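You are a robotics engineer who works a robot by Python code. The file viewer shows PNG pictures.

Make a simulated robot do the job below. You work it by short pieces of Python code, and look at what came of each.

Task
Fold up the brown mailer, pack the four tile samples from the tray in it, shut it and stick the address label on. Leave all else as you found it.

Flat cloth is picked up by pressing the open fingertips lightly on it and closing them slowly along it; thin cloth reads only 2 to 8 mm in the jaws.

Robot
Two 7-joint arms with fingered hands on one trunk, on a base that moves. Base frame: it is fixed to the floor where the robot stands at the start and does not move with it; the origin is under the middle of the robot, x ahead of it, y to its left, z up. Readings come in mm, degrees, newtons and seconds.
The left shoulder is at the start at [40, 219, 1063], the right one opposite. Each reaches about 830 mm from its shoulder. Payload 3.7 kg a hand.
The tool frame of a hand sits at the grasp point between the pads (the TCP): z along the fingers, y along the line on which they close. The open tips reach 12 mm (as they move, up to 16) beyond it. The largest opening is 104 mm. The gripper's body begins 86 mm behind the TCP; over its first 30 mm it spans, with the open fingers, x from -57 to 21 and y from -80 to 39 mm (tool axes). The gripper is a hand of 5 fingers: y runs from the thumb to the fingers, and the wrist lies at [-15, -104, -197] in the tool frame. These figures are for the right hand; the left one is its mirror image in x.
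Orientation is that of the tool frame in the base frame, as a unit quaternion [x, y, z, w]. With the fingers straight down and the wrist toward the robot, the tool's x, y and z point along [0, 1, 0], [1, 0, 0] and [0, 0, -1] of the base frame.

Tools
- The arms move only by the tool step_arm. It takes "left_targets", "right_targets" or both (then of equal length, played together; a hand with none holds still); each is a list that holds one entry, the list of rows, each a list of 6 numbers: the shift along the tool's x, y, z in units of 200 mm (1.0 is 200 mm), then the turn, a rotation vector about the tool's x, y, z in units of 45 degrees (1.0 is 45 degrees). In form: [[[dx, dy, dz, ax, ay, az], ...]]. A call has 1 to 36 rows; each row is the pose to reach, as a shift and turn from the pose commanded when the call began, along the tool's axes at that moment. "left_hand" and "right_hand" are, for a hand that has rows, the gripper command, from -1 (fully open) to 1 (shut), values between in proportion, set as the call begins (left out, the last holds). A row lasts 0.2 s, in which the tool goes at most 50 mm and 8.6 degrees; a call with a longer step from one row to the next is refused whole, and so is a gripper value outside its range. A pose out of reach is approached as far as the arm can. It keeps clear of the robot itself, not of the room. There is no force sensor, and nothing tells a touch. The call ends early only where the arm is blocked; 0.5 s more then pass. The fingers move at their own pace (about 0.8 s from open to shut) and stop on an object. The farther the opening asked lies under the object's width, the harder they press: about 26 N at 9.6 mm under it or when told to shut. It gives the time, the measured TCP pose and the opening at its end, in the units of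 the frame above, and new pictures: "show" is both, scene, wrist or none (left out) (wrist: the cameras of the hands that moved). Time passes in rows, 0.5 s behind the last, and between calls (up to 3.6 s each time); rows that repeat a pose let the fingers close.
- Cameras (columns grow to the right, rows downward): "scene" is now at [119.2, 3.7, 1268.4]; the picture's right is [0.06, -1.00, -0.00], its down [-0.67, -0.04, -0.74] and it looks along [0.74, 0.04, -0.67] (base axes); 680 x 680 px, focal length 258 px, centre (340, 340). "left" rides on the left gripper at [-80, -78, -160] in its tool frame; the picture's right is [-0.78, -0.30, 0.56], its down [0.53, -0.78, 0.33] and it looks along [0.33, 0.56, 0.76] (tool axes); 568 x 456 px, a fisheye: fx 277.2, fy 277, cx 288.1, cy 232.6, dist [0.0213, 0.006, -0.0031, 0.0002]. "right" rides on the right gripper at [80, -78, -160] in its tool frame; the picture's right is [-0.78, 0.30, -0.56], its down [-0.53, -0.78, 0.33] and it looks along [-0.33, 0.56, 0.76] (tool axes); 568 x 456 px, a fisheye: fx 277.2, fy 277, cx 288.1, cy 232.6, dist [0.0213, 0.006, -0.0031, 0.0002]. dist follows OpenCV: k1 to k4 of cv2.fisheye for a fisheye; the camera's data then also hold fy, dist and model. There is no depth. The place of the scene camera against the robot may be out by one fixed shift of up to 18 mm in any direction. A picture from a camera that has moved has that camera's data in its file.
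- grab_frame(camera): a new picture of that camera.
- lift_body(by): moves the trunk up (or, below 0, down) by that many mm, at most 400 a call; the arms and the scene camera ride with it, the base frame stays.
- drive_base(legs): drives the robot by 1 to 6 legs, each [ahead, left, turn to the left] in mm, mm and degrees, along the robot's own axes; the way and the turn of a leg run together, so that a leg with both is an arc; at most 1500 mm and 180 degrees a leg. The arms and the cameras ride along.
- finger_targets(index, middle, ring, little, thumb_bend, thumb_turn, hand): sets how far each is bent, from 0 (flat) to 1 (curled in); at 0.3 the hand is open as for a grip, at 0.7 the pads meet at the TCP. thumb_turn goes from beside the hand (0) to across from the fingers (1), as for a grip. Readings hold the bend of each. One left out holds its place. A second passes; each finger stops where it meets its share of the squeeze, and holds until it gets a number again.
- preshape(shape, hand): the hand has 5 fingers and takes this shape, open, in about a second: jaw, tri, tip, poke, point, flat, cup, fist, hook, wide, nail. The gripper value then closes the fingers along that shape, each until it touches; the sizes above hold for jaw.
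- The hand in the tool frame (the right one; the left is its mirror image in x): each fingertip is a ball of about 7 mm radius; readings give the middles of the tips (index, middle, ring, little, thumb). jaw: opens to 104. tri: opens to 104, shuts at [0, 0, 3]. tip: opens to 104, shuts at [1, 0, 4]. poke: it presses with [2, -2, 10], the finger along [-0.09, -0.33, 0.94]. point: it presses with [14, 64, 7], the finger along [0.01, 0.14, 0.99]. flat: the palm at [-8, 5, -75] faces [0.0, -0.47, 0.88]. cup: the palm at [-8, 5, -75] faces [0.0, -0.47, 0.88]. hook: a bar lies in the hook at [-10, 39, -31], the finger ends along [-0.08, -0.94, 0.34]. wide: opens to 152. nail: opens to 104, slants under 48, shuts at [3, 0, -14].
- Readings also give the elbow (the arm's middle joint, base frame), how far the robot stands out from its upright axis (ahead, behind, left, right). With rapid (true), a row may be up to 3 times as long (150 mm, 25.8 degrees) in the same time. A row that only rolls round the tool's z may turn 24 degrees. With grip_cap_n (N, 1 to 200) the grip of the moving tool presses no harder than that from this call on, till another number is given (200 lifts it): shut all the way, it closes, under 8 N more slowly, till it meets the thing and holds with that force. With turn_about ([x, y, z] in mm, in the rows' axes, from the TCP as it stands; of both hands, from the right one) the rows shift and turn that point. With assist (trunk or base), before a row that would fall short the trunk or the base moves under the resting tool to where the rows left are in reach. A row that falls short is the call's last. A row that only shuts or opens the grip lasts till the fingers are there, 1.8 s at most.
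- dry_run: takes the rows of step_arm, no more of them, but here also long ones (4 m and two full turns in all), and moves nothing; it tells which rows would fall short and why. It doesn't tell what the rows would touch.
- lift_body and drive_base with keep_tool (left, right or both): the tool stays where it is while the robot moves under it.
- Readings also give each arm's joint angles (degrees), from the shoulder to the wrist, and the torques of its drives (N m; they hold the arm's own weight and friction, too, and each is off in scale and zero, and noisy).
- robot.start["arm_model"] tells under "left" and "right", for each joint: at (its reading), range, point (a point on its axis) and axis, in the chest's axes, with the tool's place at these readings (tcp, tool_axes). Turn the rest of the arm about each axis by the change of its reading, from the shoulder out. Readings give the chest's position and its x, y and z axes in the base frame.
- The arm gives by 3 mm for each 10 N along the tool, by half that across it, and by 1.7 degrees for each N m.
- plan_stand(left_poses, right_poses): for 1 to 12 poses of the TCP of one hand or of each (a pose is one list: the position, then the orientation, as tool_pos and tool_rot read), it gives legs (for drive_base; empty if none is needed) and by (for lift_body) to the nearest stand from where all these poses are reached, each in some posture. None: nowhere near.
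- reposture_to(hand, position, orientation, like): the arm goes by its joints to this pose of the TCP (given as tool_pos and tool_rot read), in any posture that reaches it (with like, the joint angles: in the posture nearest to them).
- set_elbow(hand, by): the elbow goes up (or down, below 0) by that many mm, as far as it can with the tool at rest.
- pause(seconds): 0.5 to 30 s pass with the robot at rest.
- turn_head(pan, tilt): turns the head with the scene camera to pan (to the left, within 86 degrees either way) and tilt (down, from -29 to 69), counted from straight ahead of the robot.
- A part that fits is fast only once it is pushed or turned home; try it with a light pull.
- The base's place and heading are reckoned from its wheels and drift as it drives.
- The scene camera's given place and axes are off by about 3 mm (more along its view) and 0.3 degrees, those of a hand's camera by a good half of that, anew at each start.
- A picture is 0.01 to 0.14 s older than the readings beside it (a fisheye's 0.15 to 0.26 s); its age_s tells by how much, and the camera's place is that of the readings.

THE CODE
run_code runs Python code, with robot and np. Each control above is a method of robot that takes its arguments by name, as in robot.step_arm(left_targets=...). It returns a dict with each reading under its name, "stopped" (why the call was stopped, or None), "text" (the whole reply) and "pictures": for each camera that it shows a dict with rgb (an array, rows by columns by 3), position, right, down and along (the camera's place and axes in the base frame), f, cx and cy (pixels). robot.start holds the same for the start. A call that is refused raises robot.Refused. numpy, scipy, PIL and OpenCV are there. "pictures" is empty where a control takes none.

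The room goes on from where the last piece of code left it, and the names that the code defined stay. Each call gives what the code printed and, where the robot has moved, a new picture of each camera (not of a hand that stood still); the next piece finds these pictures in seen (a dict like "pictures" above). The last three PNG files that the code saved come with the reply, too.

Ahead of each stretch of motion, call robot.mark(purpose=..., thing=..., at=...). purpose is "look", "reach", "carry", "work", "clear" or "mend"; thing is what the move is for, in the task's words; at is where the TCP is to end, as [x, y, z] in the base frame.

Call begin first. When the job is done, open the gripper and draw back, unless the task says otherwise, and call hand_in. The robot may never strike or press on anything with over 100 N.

Request:
begin()

```text
The code runs in /workdir/runs/start0.
time_s: 0.0
left_tool_pos: [545.1, 87.1, 1056.9]
left_tool_rot: [0.708, 0.707, 0.0, -0.001]
left_gripper_width: 103.6
left_shape: jaw
left_bend: [0.3, 0.3, 0.3, 0.3, 0.3, 0.97]
left_fingertips: [[-6.2, 58.6, 3.2], [11.3, 58.7, 4.0], [27.6, 59.9, -0.1], [42.3, 57.4, -19.4], [0.2, -59.1, 2.2]]
left_joint angles: [84.5, 15.5, -42.6, 90.7, 44.3, -115.3, 46.4]
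left_joint torques: [13.69, 1.19, 5.25, -0.14, -0.44, 0.11, -0.09]
left_elbow: [346.4, 291.1, 1048.9]
right_tool_pos: [443.8, -389.6, 1076.7]
right_tool_rot: [0.707, 0.707, 0.0, -0.001]
right_gripper_width: 103.5
right_shape: jaw
right_bend: [0.3, 0.3, 0.3, 0.3, 0.3, 0.97]
right_fingertips: [[6.6, 57.6, 3.0], [-10.8, 59.1, 4.1], [-28.0, 59.4, -0.8], [-42.9, 57.3, -19.2], [0.7, -58.3, 2.1]]
right_joint angles: [72.7, 60.7, -19.1, 103.5, 70.0, -113.7, 23.1]
right_joint torques: [9.45, 3.47, 4.44, 1.47, -0.17, 1.12, -0.03]
right_elbow: [199.3, -494.9, 1033.8]
trunk travel left (down, up): [-300.0, 171.0]
robot x, y, heading: [-0.4, 0.4, 0.0]
stands out: [621.0, 398.0, 363.0, 569.0]
chest position: [2.4, -1.3, 1062.0]
chest axes: [[1.0, 0.0, -0.0019], [0.0, 1.0, 0.0014], [0.0019, -0.0014, 1.0]]
head pan, tilt: [3.3, 42.0]
at 0 s; pictures: scene, right, left
```

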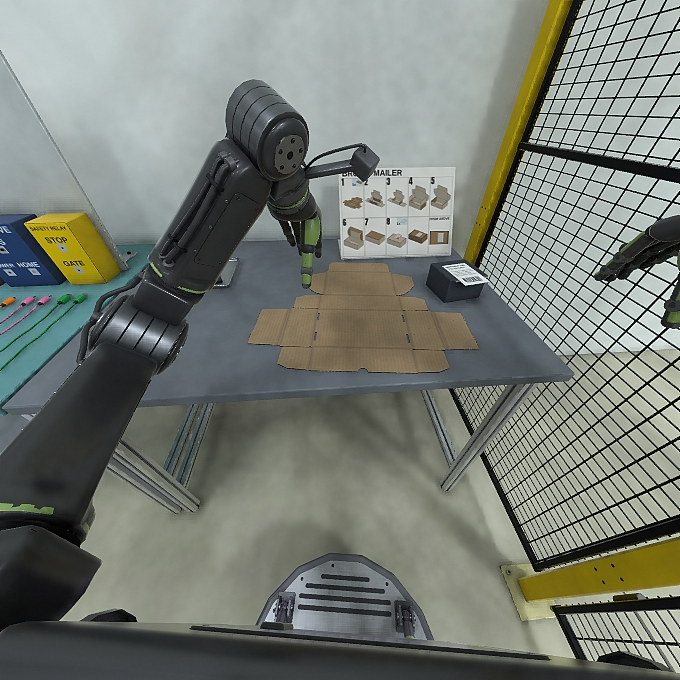

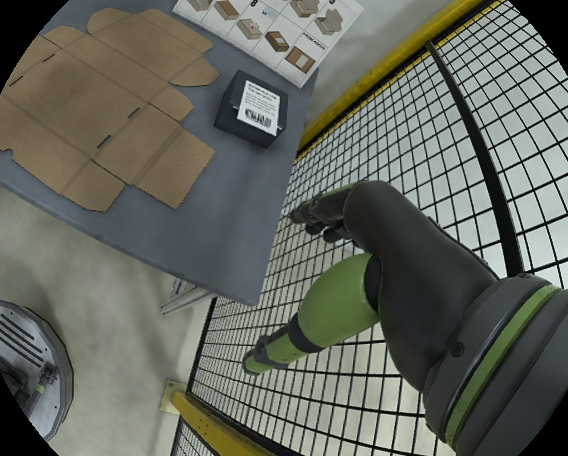

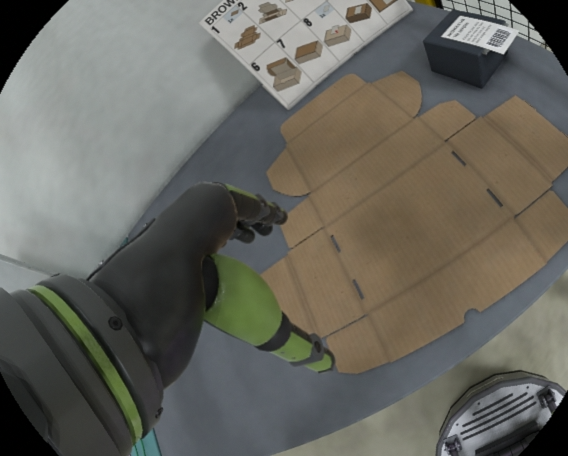

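```python
from PIL import Image
import numpy as np, cv2, json
S=robot.start
print(S.keys())
for k,p in S['pictures'].items():
    print(k,{a:(b if a!='rgb' else b.shape) for a,b in p.items()})
print(json.dumps(S['arm_model'],default=str))
def crop(p,box,s,name):
    im=Image.fromarray(p['rgb'] if isinstance(p,dict) else p).crop(box)
    im=im.resize((int(im.width*s),int(im.height*s)),Image.LANCZOS); im.save(name)
crop(S['pictures']['scene'],(330,160,470,270),8,'a.png')
crop(S['pictures']['scene'],(200,230,520,400),4,'b.png')
crop(S['pictures']['left'],(180,0,568,400),3,'c.png')
```

```text
dict_keys(['stopped', 'text', 'time_s', 'left_tool_pos', 'left_tool_rot', 'left_gripper_width', 'left_shape', 'left_bend', 'left_fingertips', 'left_joint angles', 'left_joint torques', 'left_elbow', 'right_tool_pos', 'right_tool_rot', 'right_gripper_width', 'right_shape', 'right_bend', 'right_fingertips', 'right_joint angles', 'right_joint torques', 'right_elbow', 'trunk travel left (down, up)', 'robot x, y, heading', 'stands out', 'chest position', 'chest axes', 'head pan, tilt', 'pictures', 'arm_model'])
scene {'position': array([ 119.2,    3.7, 1268.4]), 'right': array([ 0.0572, -0.9984, -0.0015]), 'down': array([-0.6694, -0.0372, -0.742 ]), 'along': array([ 0.7407,  0.0435, -0.6704]), 'f': 258.2, 'cx': 340.0, 'cy': 340.0, 'age_s': 0.095, 'rgb': (680, 680, 3)}
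right {'position': array([ 366.1, -309.8, 1237.4]), 'right': array([ 0.2975, -0.7765,  0.5555]), 'down': array([-0.7769, -0.5351, -0.3318]), 'along': array([ 0.5549, -0.3328, -0.7624]), 'f': 277.2, 'cx': 288.1, 'cy': 232.6, 'fy': 277.0, 'dist': array([ 0.0213,  0.006 , -0.0031,  0.0002]), 'model': 'fisheye', 'age_s': 0.211, 'rgb': (456, 568, 3)}
left {'position': array([ 467.2,    7.1, 1217.1]), 'right': array([-0.2963, -0.7755, -0.5575]), 'down': array([-0.7771,  0.5351, -0.3314]), 'along': array([ 0.5554,  0.3351, -0.7612]), 'f': 277.2, 'cx': 288.1, 'cy': 232.6, 'fy': 277.0, 'dist': array([ 0.0213,  0.006 , -0.0031,  0.0002]), 'model': 'fisheye', 'age_s': 0.195, 'rgb': (456, 568, 3)}
{"left": {"at": [84.46, 15.48, -42.57, 90.65, 44.3, -115.3, 46.45], "range": [[-66.0, 170.0], [-23.0, 147.0], [-147.0, 147.0], [2.0, 144.0], [-164.0, 164.0], [-115.0, 115.0], [-172.0, 172.0]], "point": [[38.0, 152.1, 0.4], [38.0, 220.7, 0.3], [129.3, 246.0, -8.4], [347.3, 292.2, -14.4], [388.9, 236.2, 51.2], [436.4, 106.0, 194.2], [469.6, 105.9, 150.4]], "axis": [[0.0, -1.0, 0.0014], [0.0946, 0.0014, 0.9955], [-0.9594, -0.2667, 0.0916], [0.1316, -0.7107, -0.6911], [-0.2384, 0.654, -0.718], [-0.5778, -0.6898, -0.4364], [-0.6039, 0.0015, 0.7971]], "slides": [false, false, false, false, false, false, false], "tcp": [541.3, 90.6, -2.8], "tool_axes": [[0.0001, 1.0, -0.0018], [1.0, -0.0001, 0.0026], [0.0026, -0.0018, -1.0]]}, "right": {"at": [72.66, 60.69, -19.11, 103.54, 70.01, -113.75, 23.13], "range": [[-66.0, 170.0], [-23.0, 147.0], [-147.0, 147.0], [2.0, 144.0], [-164.0, 164.0], [-115.0, 115.0], [-172.0, 172.0]], "point": [[38.0, -149.1, 0.9], [38.0, -217.6, 1.0], [82.5, -300.6, -12.7], [197.4, -491.0, -28.3], [249.1, -473.4, 50.4], [334.3, -401.5, 215.4], [367.5, -401.6, 171.6]], "axis": [[0.0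, -1.0, 0.0014], [-0.2962, -0.0014, -0.9551], [0.4676, -0.8722, -0.1437], [-0.69, -0.4618, 0.5574], [0.4276, 0.3612, 0.8287], [0.313, -0.9192, 0.2392], [0.604, -0.0017, -0.7969]], "slides": [false, false, false, false, false, false, false], "tcp": [439.2, -386.9, 18.4], "tool_axes": [[0.0001, 1.0, -0.002], [1.0, -0.0001, 0.0028], [0.0028, -0.002, -1.0]]}}
at 0 s; pictures: a.png, b.png, c.png
```

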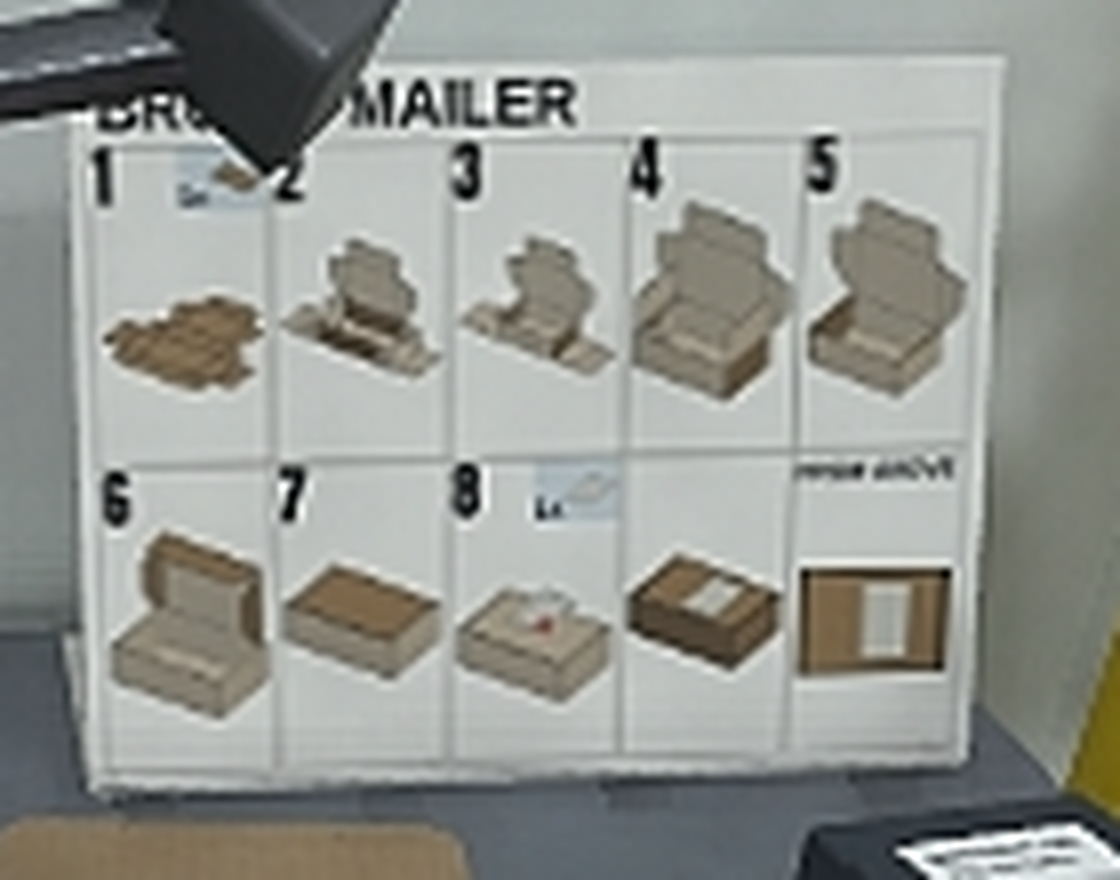

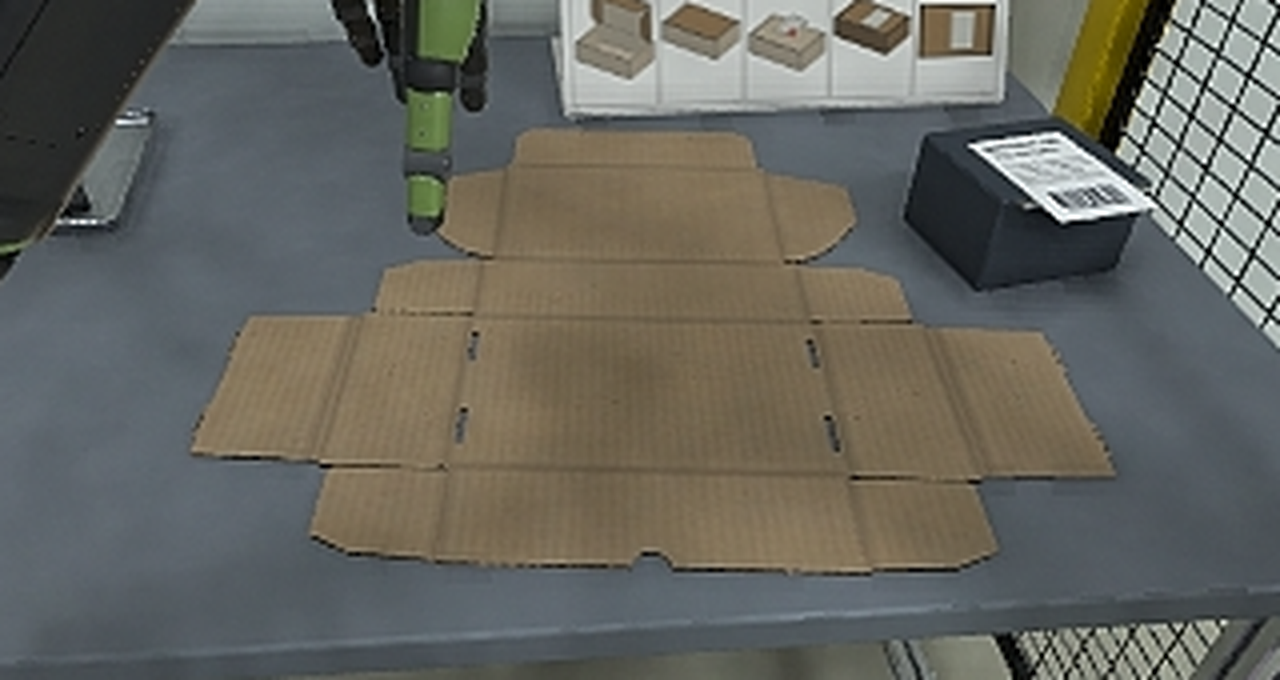

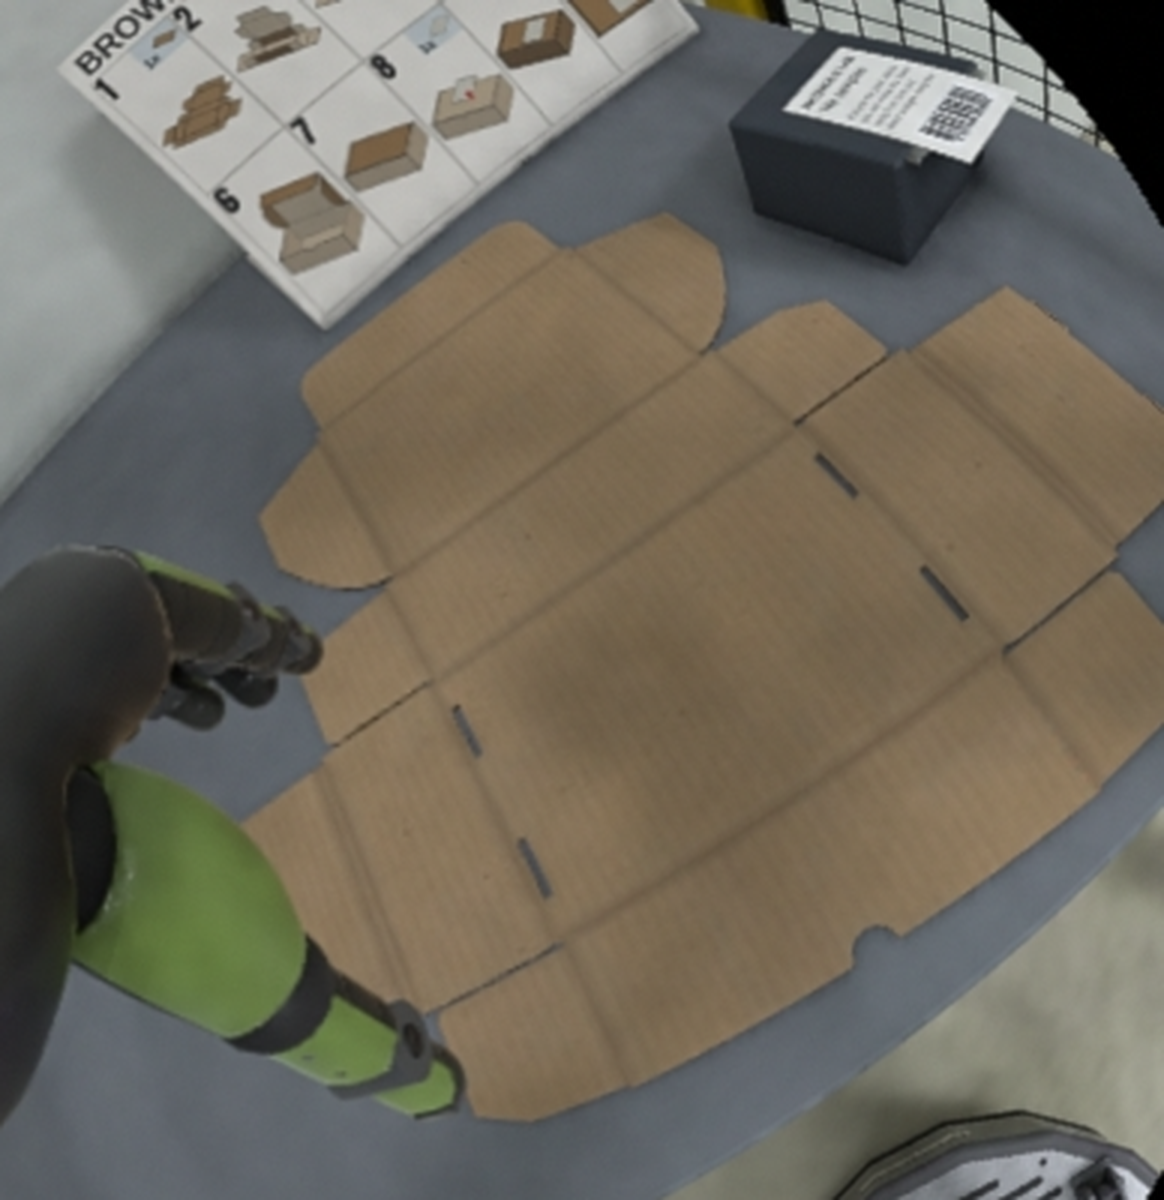

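```python
from scipy.spatial.transform import Rotation as Rot
import time
def ray(p,u,v):
    if p.get('model')=='fisheye':
        x=(u-p['cx'])/p['f']; y=(v-p['cy'])/p['fy']
        td=np.hypot(x,y); k=p['dist']; t=td
        for _ in range(20):
            f=t*(1+k[0]*t**2+k[1]*t**4+k[2]*t**6+k[3]*t**8)-td
            d=1+3*k[0]*t**2+5*k[1]*t**4+7*k[2]*t**6+9*k[3]*t**8
            t-=f/d
        s=np.sin(t)/max(td,1e-9)
        d=np.array([x*s,y*s,np.cos(t)])
    else:
        d=np.array([(u-p['cx'])/p['f'],(v-p['cy'])/p['f'],1.0])
    w=d[0]*np.array(p['right'])+d[1]*np.array(p['down'])+d[2]*np.array(p['along'])
    return np.array(p['position'],float), w/np.linalg.norm(w)
def proj(p,X):
    X=np.asarray(X,float); d=X-np.array(p['position'])
    x=d@np.array(p['right']); y=d@np.array(p['down']); z=d@np.array(p['along'])
    if p.get('model')=='fisheye':
        r=np.hypot(x,y); t=np.arctan2(r,z); k=p['dist']
        td=t*(1+k[0]*t**2+k[1]*t**4+k[2]*t**6+k[3]*t**8)
        return np.stack([p['cx']+p['f']*td*x/np.maximum(r,1e-9), p['cy']+p['fy']*td*y/np.maximum(r,1e-9)],-1)
    return np.stack([p['cx']+p['f']*x/z,p['cy']+p['f']*y/z],-1)
def onz(p,u,v,z):
    o,d=ray(p,u,v); return o+d*(z-o[2])/d[2]
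def tri(obs):
    A=np.zeros((3,3)); b=np.zeros(3)
    rs=[ray(*o) for o in obs]
    for o,d in rs:
        M=np.eye(3)-np.outer(d,d); A+=M; b+=M@o
    X=np.linalg.solve(A,b)
    return X,[float(np.linalg.norm(np.cross(X-o,d))) for o,d in rs]
def avg(cam,n=6):
    ims=[]
    for i in range(n):
        r=robot.grab_frame(camera=cam); p=r['pictures'][cam]; ims.append(p['rgb'].astype(float))
    p=dict(p); p['rgb']=np.mean(ims,0).round().astype(np.uint8); return p
def ortho(p,z,x0,x1,y0,y1,s=2.0):
    # picture up = +x, picture left = +y
    H=int((x1-x0)*s); W=int((y1-y0)*s)
    xs=x1-(np.arange(H)+.5)/s; ys=y1-(np.arange(W)+.5)/s
    X,Y=np.meshgrid(xs,ys,indexing='ij')
    uv=proj(p,np.stack([X,Y,np.full_like(X,z)],-1)).astype(np.float32)
    return cv2.remap(p['rgb'],uv[...,0]-OFF,uv[...,1]-OFF,cv2.INTER_CUBIC)
OFF=0.0
P0={c:avg(c) for c in ['scene','left','right']}
def gridcrop(p,box,s,name,step=10):
    im=Image.fromarray(p['rgb']).crop(box); im=np.array(im.resize((int(im.width*s),int(im.height*s)),Image.BICUBIC))
    for u in range((box[0]//step+1)*step,box[2],step):
        x=int((u-box[0]+.5)*s); cv2.line(im,(x,0),(x,8),(255,255,0),1)
        if u%(2*step)==0: cv2.putText(im,str(u),(x-12,20),0,.4,(255,255,0),1)
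    for v in range((box[1]//step+1)*step,box[3],step):
        y=int((v-box[1]+.5)*s); cv2.line(im,(0,y),(8,y),(255,255,0),1)
        if v%(2*step)==0: cv2.putText(im,str(v),(10,y+4),0,.4,(255,255,0),1)
    Image.fromarray(im).save(name)
gridcrop(P0['right'],(0,0,300,240),4,'a.png')
gridcrop(P0['left'],(260,60,568,390),4,'b.png')
gridcrop(P0['scene'],(240,250,500,390),5,'c.png')
r=robot.grab_frame(camera='scene'); print(r['text'])
```

```text
taken
at 0 s; pictures: a.png, b.png, c.png
```

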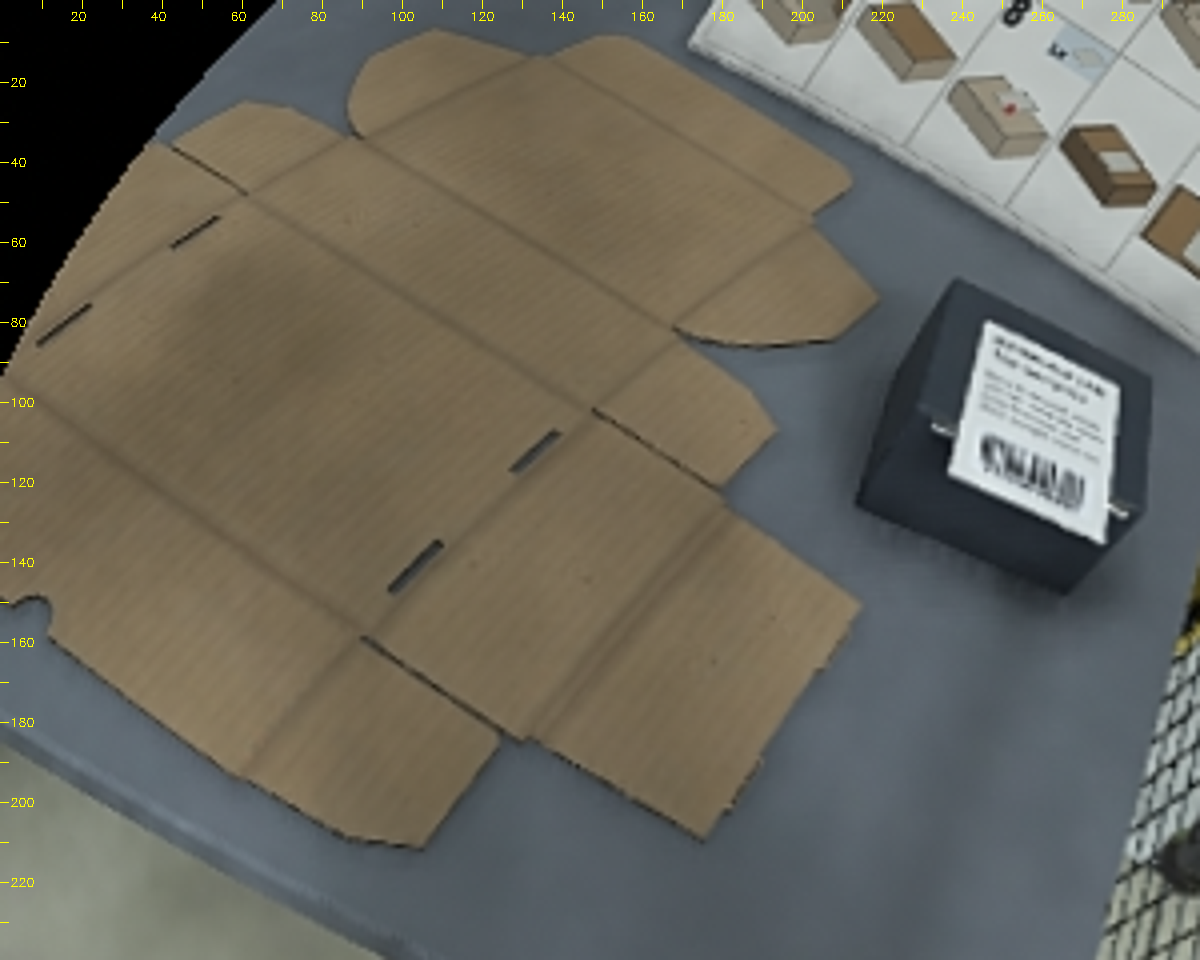

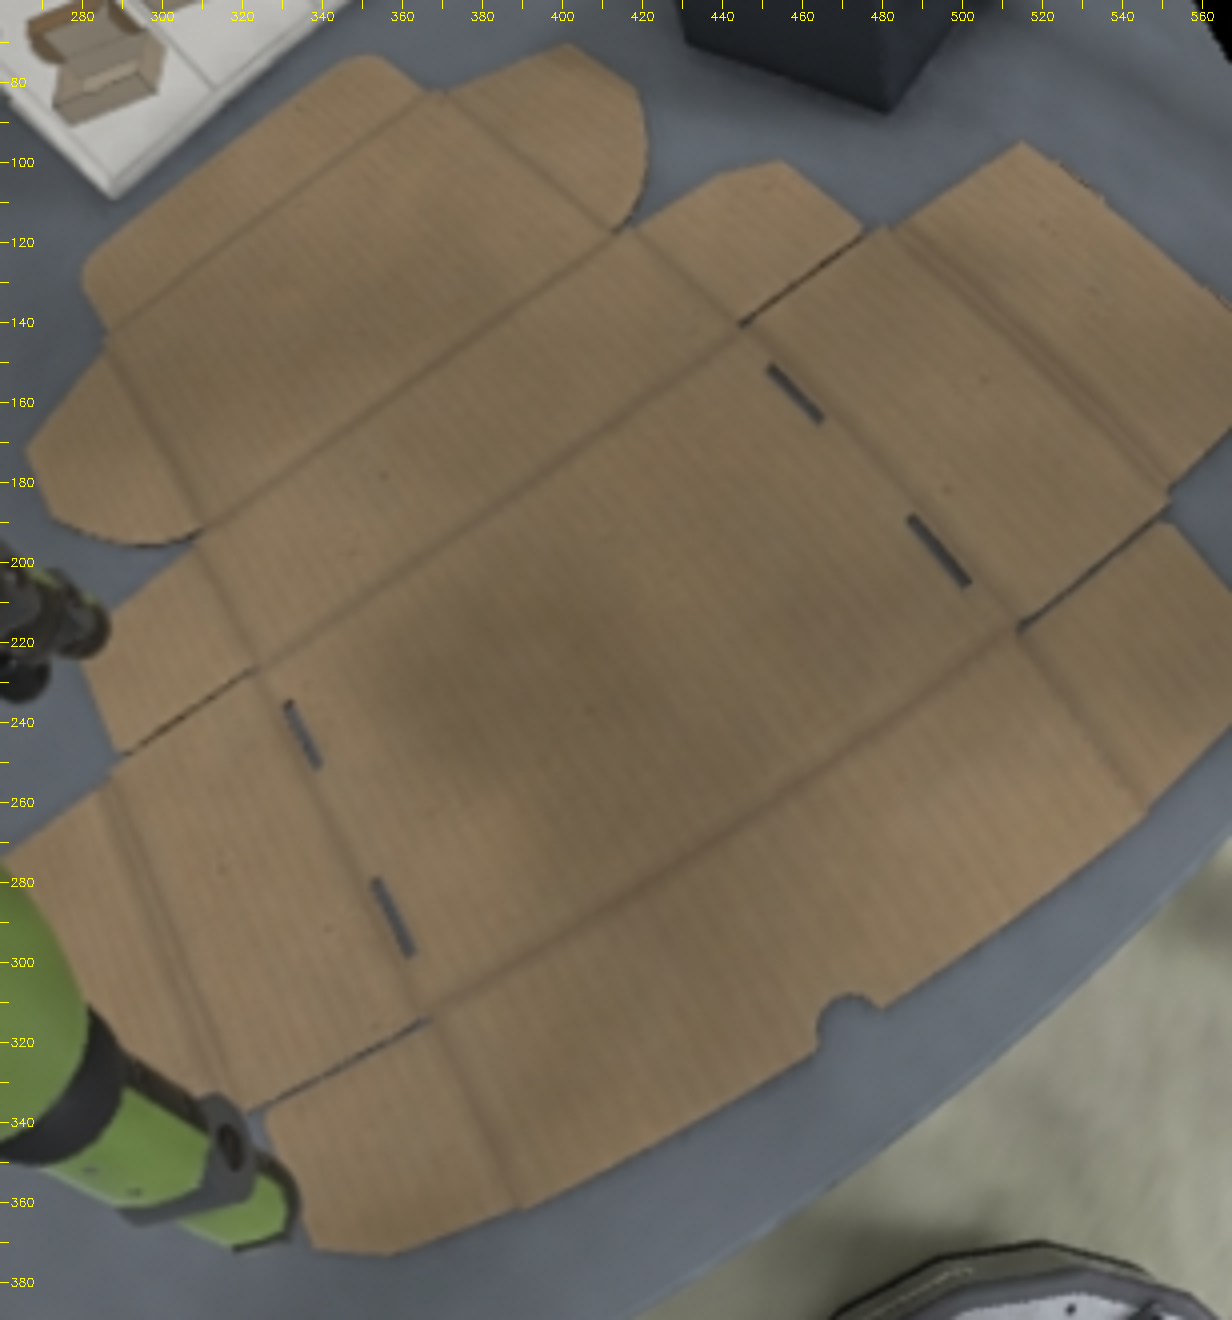

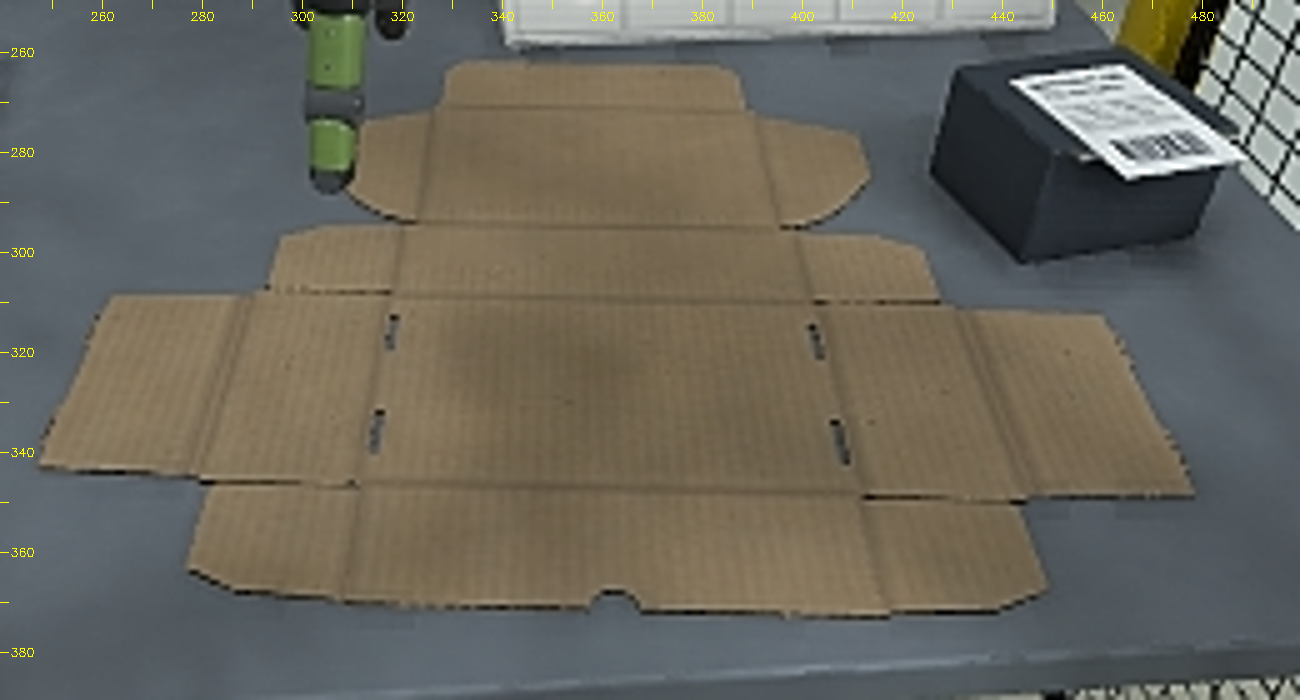

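```python
def R_(x,y): return (P0['right'],x/4-.5,y/4-.5)
def L_(x,y): return (P0['left'],260+x/4-.5,60+y/4-.5)
def S_(x,y): return (P0['scene'],240+x/5-.5,250+y/5-.5)
pts={'slotRB':(R_(535,451),L_(795,394),S_(816,342)),
'slotRF':(R_(416,567),L_(938,551),S_(840,441)),
'slotLB':(R_(195,232),L_(302,735),S_(391,332)),
'slotLF':(R_(64,325),L_(393,917),S_(376,431)),
'tipRB':(R_(862,605),L_(1022,141),S_(1103,316)),
'notch':(R_(38,596),L_(848,994),S_(615,590)),
'lidR':(R_(879,298),L_(568,43),S_(855,133))}
for k,o in pts.items():
    print(k,*[np.round(a,1) for a in tri(o[:2])],'|',*[np.round(a,1) for a in tri(o)])
```

```text
slotRB [ 669.1 -126.3  854.1] [0. 0.] | [ 667.8 -127.2  856.7] [0.7 1.8 1.9]
slotRF [ 589.3 -128.3  852.7] [0.1 0.1] | [ 588.4 -129.1  856.6] [1.5 2.1 2.3]
slotLB [663.   99.9 856.7] [0.9 0.9] | [660.4  96.2 860.8] [1.4 2.6 2.2]
slotLF [583.1  98.5 855.3] [1.2 1.2] | [581.   94.1 860.7] [2.  3.  2.5]
tipRB [ 703.3 -286.6  852.7] [0.3 0.3] | [ 702.6 -286.4  854.5] [0.5 1.2 1.2]
notch [483.5 -20.3 862.8] [2.3 2.3] | [483.3 -21.  863.7] [2.5 2.4 0.9]
lidR [ 897.3 -181.3  855.7] [0.2 0.2] | [ 896.4 -181.4  856.8] [0.6 0.5 0.8]
at 0 s; pictures: none, as the robot has not moved
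```

```python
OFF=0.0
def orthog(p,z,x0,x1,y0,y1,s,name,step=50):
    im=ortho(p,z,x0,x1,y0,y1,s).copy()
    for x in range(int(np.ceil(x0/step))*step,int(x1),step):
        r=int((x1-x)*s); 
        for y in range(int(np.ceil(y0/step))*step,int(y1),step):
            c=int((y1-y)*s); cv2.drawMarker(im,(c,r),(0,255,255),cv2.MARKER_CROSS,6,1)
        cv2.putText(im,str(x),(2,r+4),0,.45,(255,255,0),1)
    for y in range(int(np.ceil(y0/step))*step,int(y1),step):
        c=int((y1-y)*s); cv2.putText(im,str(y),(c-14,12),0,.45,(255,255,0),1)
    Image.fromarray(im).save(name)
orthog(P0['left'],854,420,1020,-350,300,2,'a.png')
orthog(P0['right'],854,420,1020,-450,200,2,'b.png')
orthog(P0['scene'],858,380,1150,-600,800,1,'c.png',100)
```

```text
at 0 s; pictures: a.png, b.png, c.png
```

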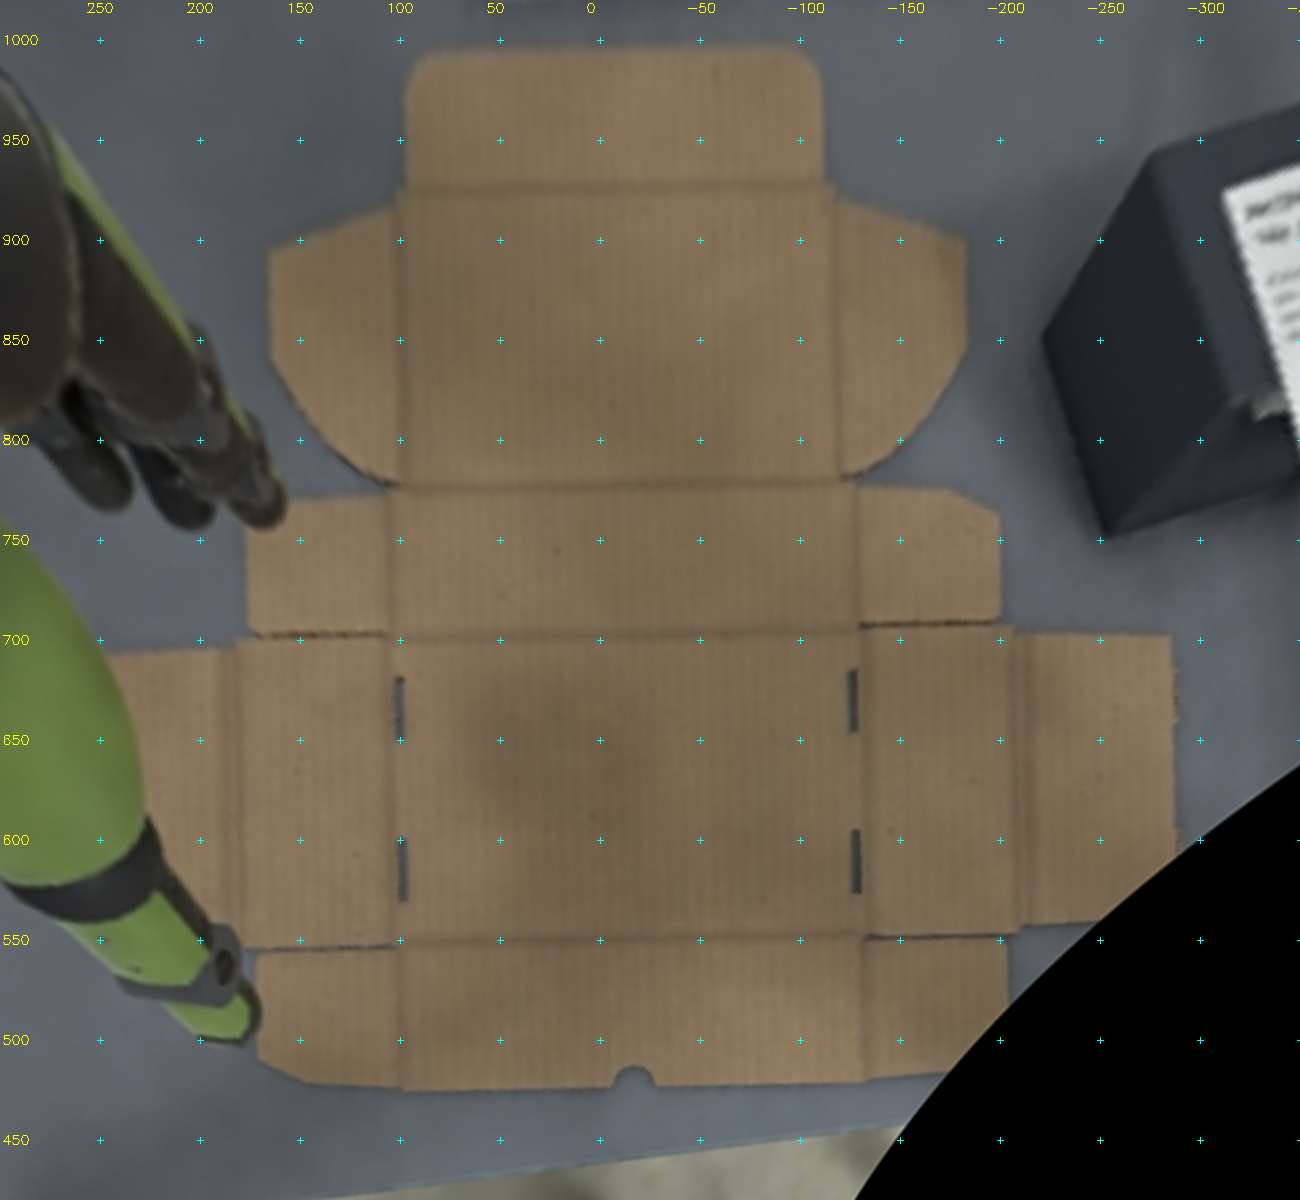

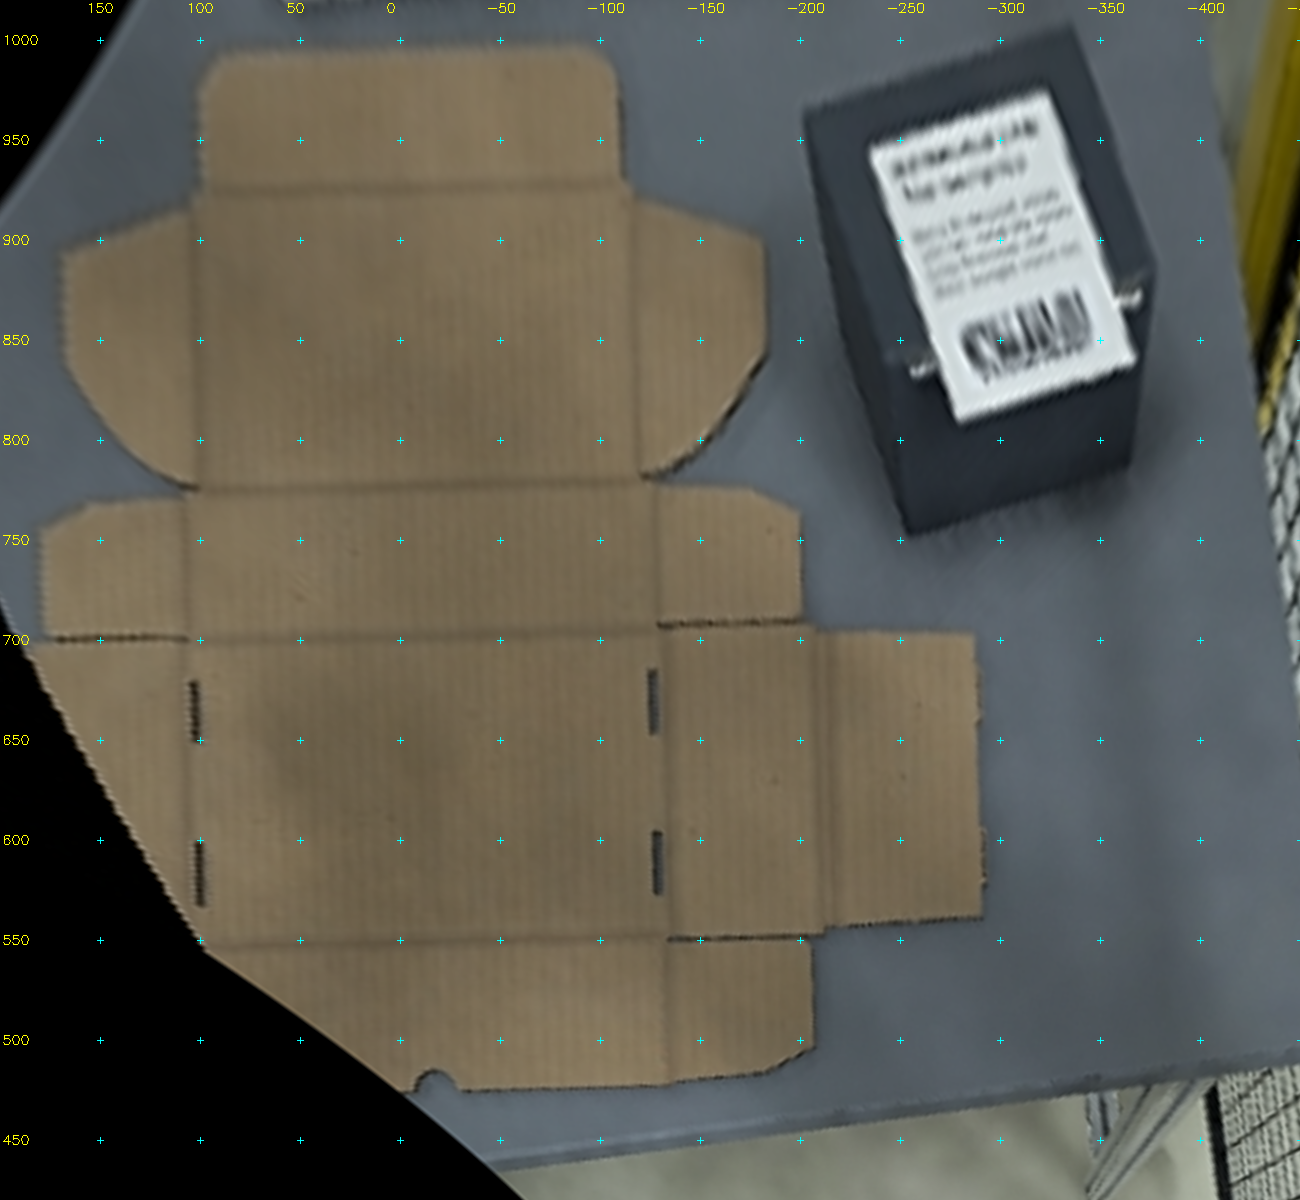

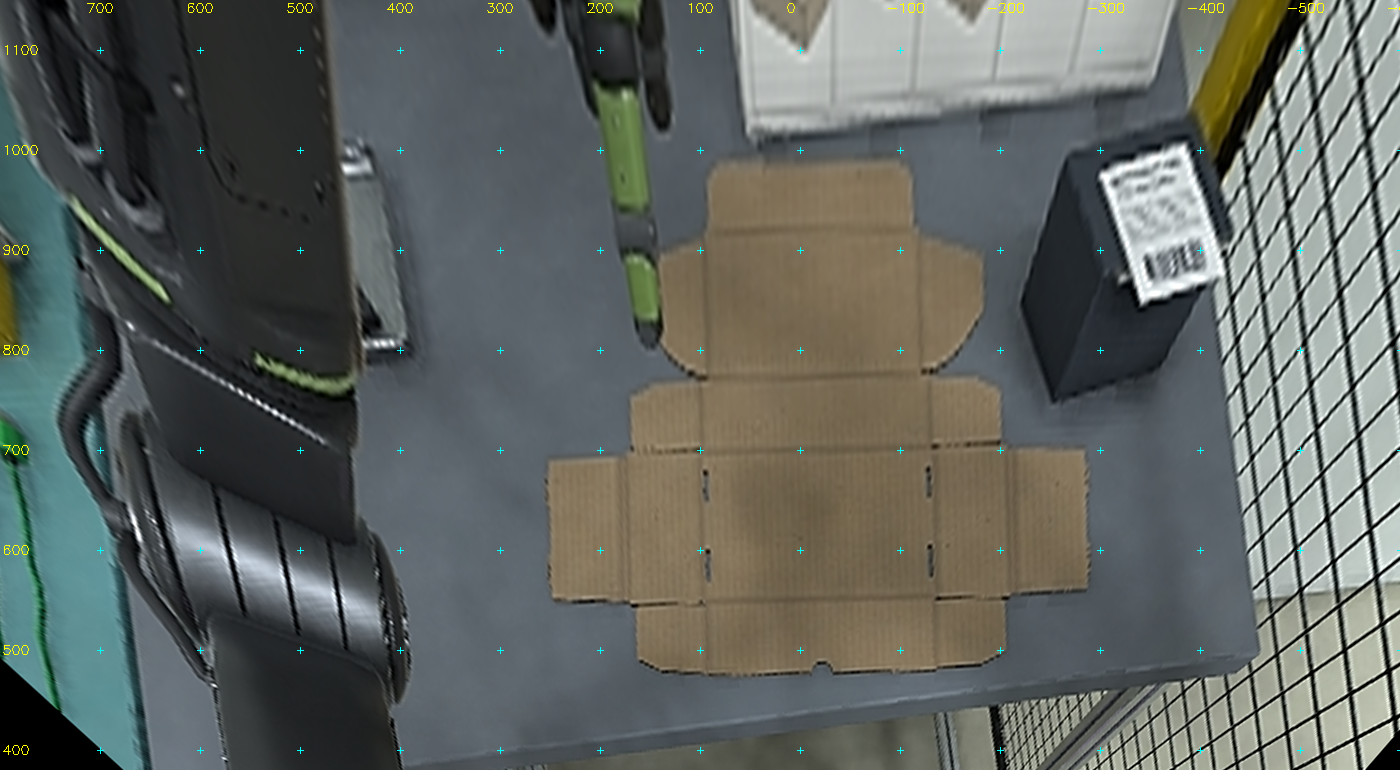

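```python
gridcrop(P0['right'],(225,165,425,390),5,'a.png')
gridcrop(P0['left'],(170,165,370,390),5,'b.png')
gridcrop(P0['scene'],(560,190,680,350),7,'c.png')
print(S['text'])
```

```text
time_s: 0.0
left_tool_pos: [545.1, 87.1, 1056.9]
left_tool_rot: [0.708, 0.707, 0.0, -0.001]
left_gripper_width: 103.6
left_shape: jaw
left_bend: [0.3, 0.3, 0.3, 0.3, 0.3, 0.97]
left_fingertips: [[-6.2, 58.6, 3.2], [11.3, 58.7, 4.0], [27.6, 59.9, -0.1], [42.3, 57.4, -19.4], [0.2, -59.1, 2.2]]
left_joint angles: [84.5, 15.5, -42.6, 90.7, 44.3, -115.3, 46.4]
left_joint torques: [13.69, 1.19, 5.25, -0.14, -0.44, 0.11, -0.09]
left_elbow: [346.4, 291.1, 1048.9]
right_tool_pos: [443.8, -389.6, 1076.7]
right_tool_rot: [0.707, 0.707, 0.0, -0.001]
right_gripper_width: 103.5
right_shape: jaw
right_bend: [0.3, 0.3, 0.3, 0.3, 0.3, 0.97]
right_fingertips: [[6.6, 57.6, 3.0], [-10.8, 59.1, 4.1], [-28.0, 59.4, -0.8], [-42.9, 57.3, -19.2], [0.7, -58.3, 2.1]]
right_joint angles: [72.7, 60.7, -19.1, 103.5, 70.0, -113.7, 23.1]
right_joint torques: [9.45, 3.47, 4.44, 1.47, -0.17, 1.12, -0.03]
right_elbow: [199.3, -494.9, 1033.8]
trunk travel left (down, up): [-300.0, 171.0]
robot x, y, heading: [-0.4, 0.4, 0.0]
stands out: [621.0, 398.0, 363.0, 569.0]
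chest position: [2.4, -1.3, 1062.0]
chest axes: [[1.0, 0.0, -0.0019], [0.0, 1.0, 0.0014], [0.0019, -0.0014, 1.0]]
head pan, tilt: [3.3, 42.0]
at 0 s; pictures: a.png, b.png, c.png
```

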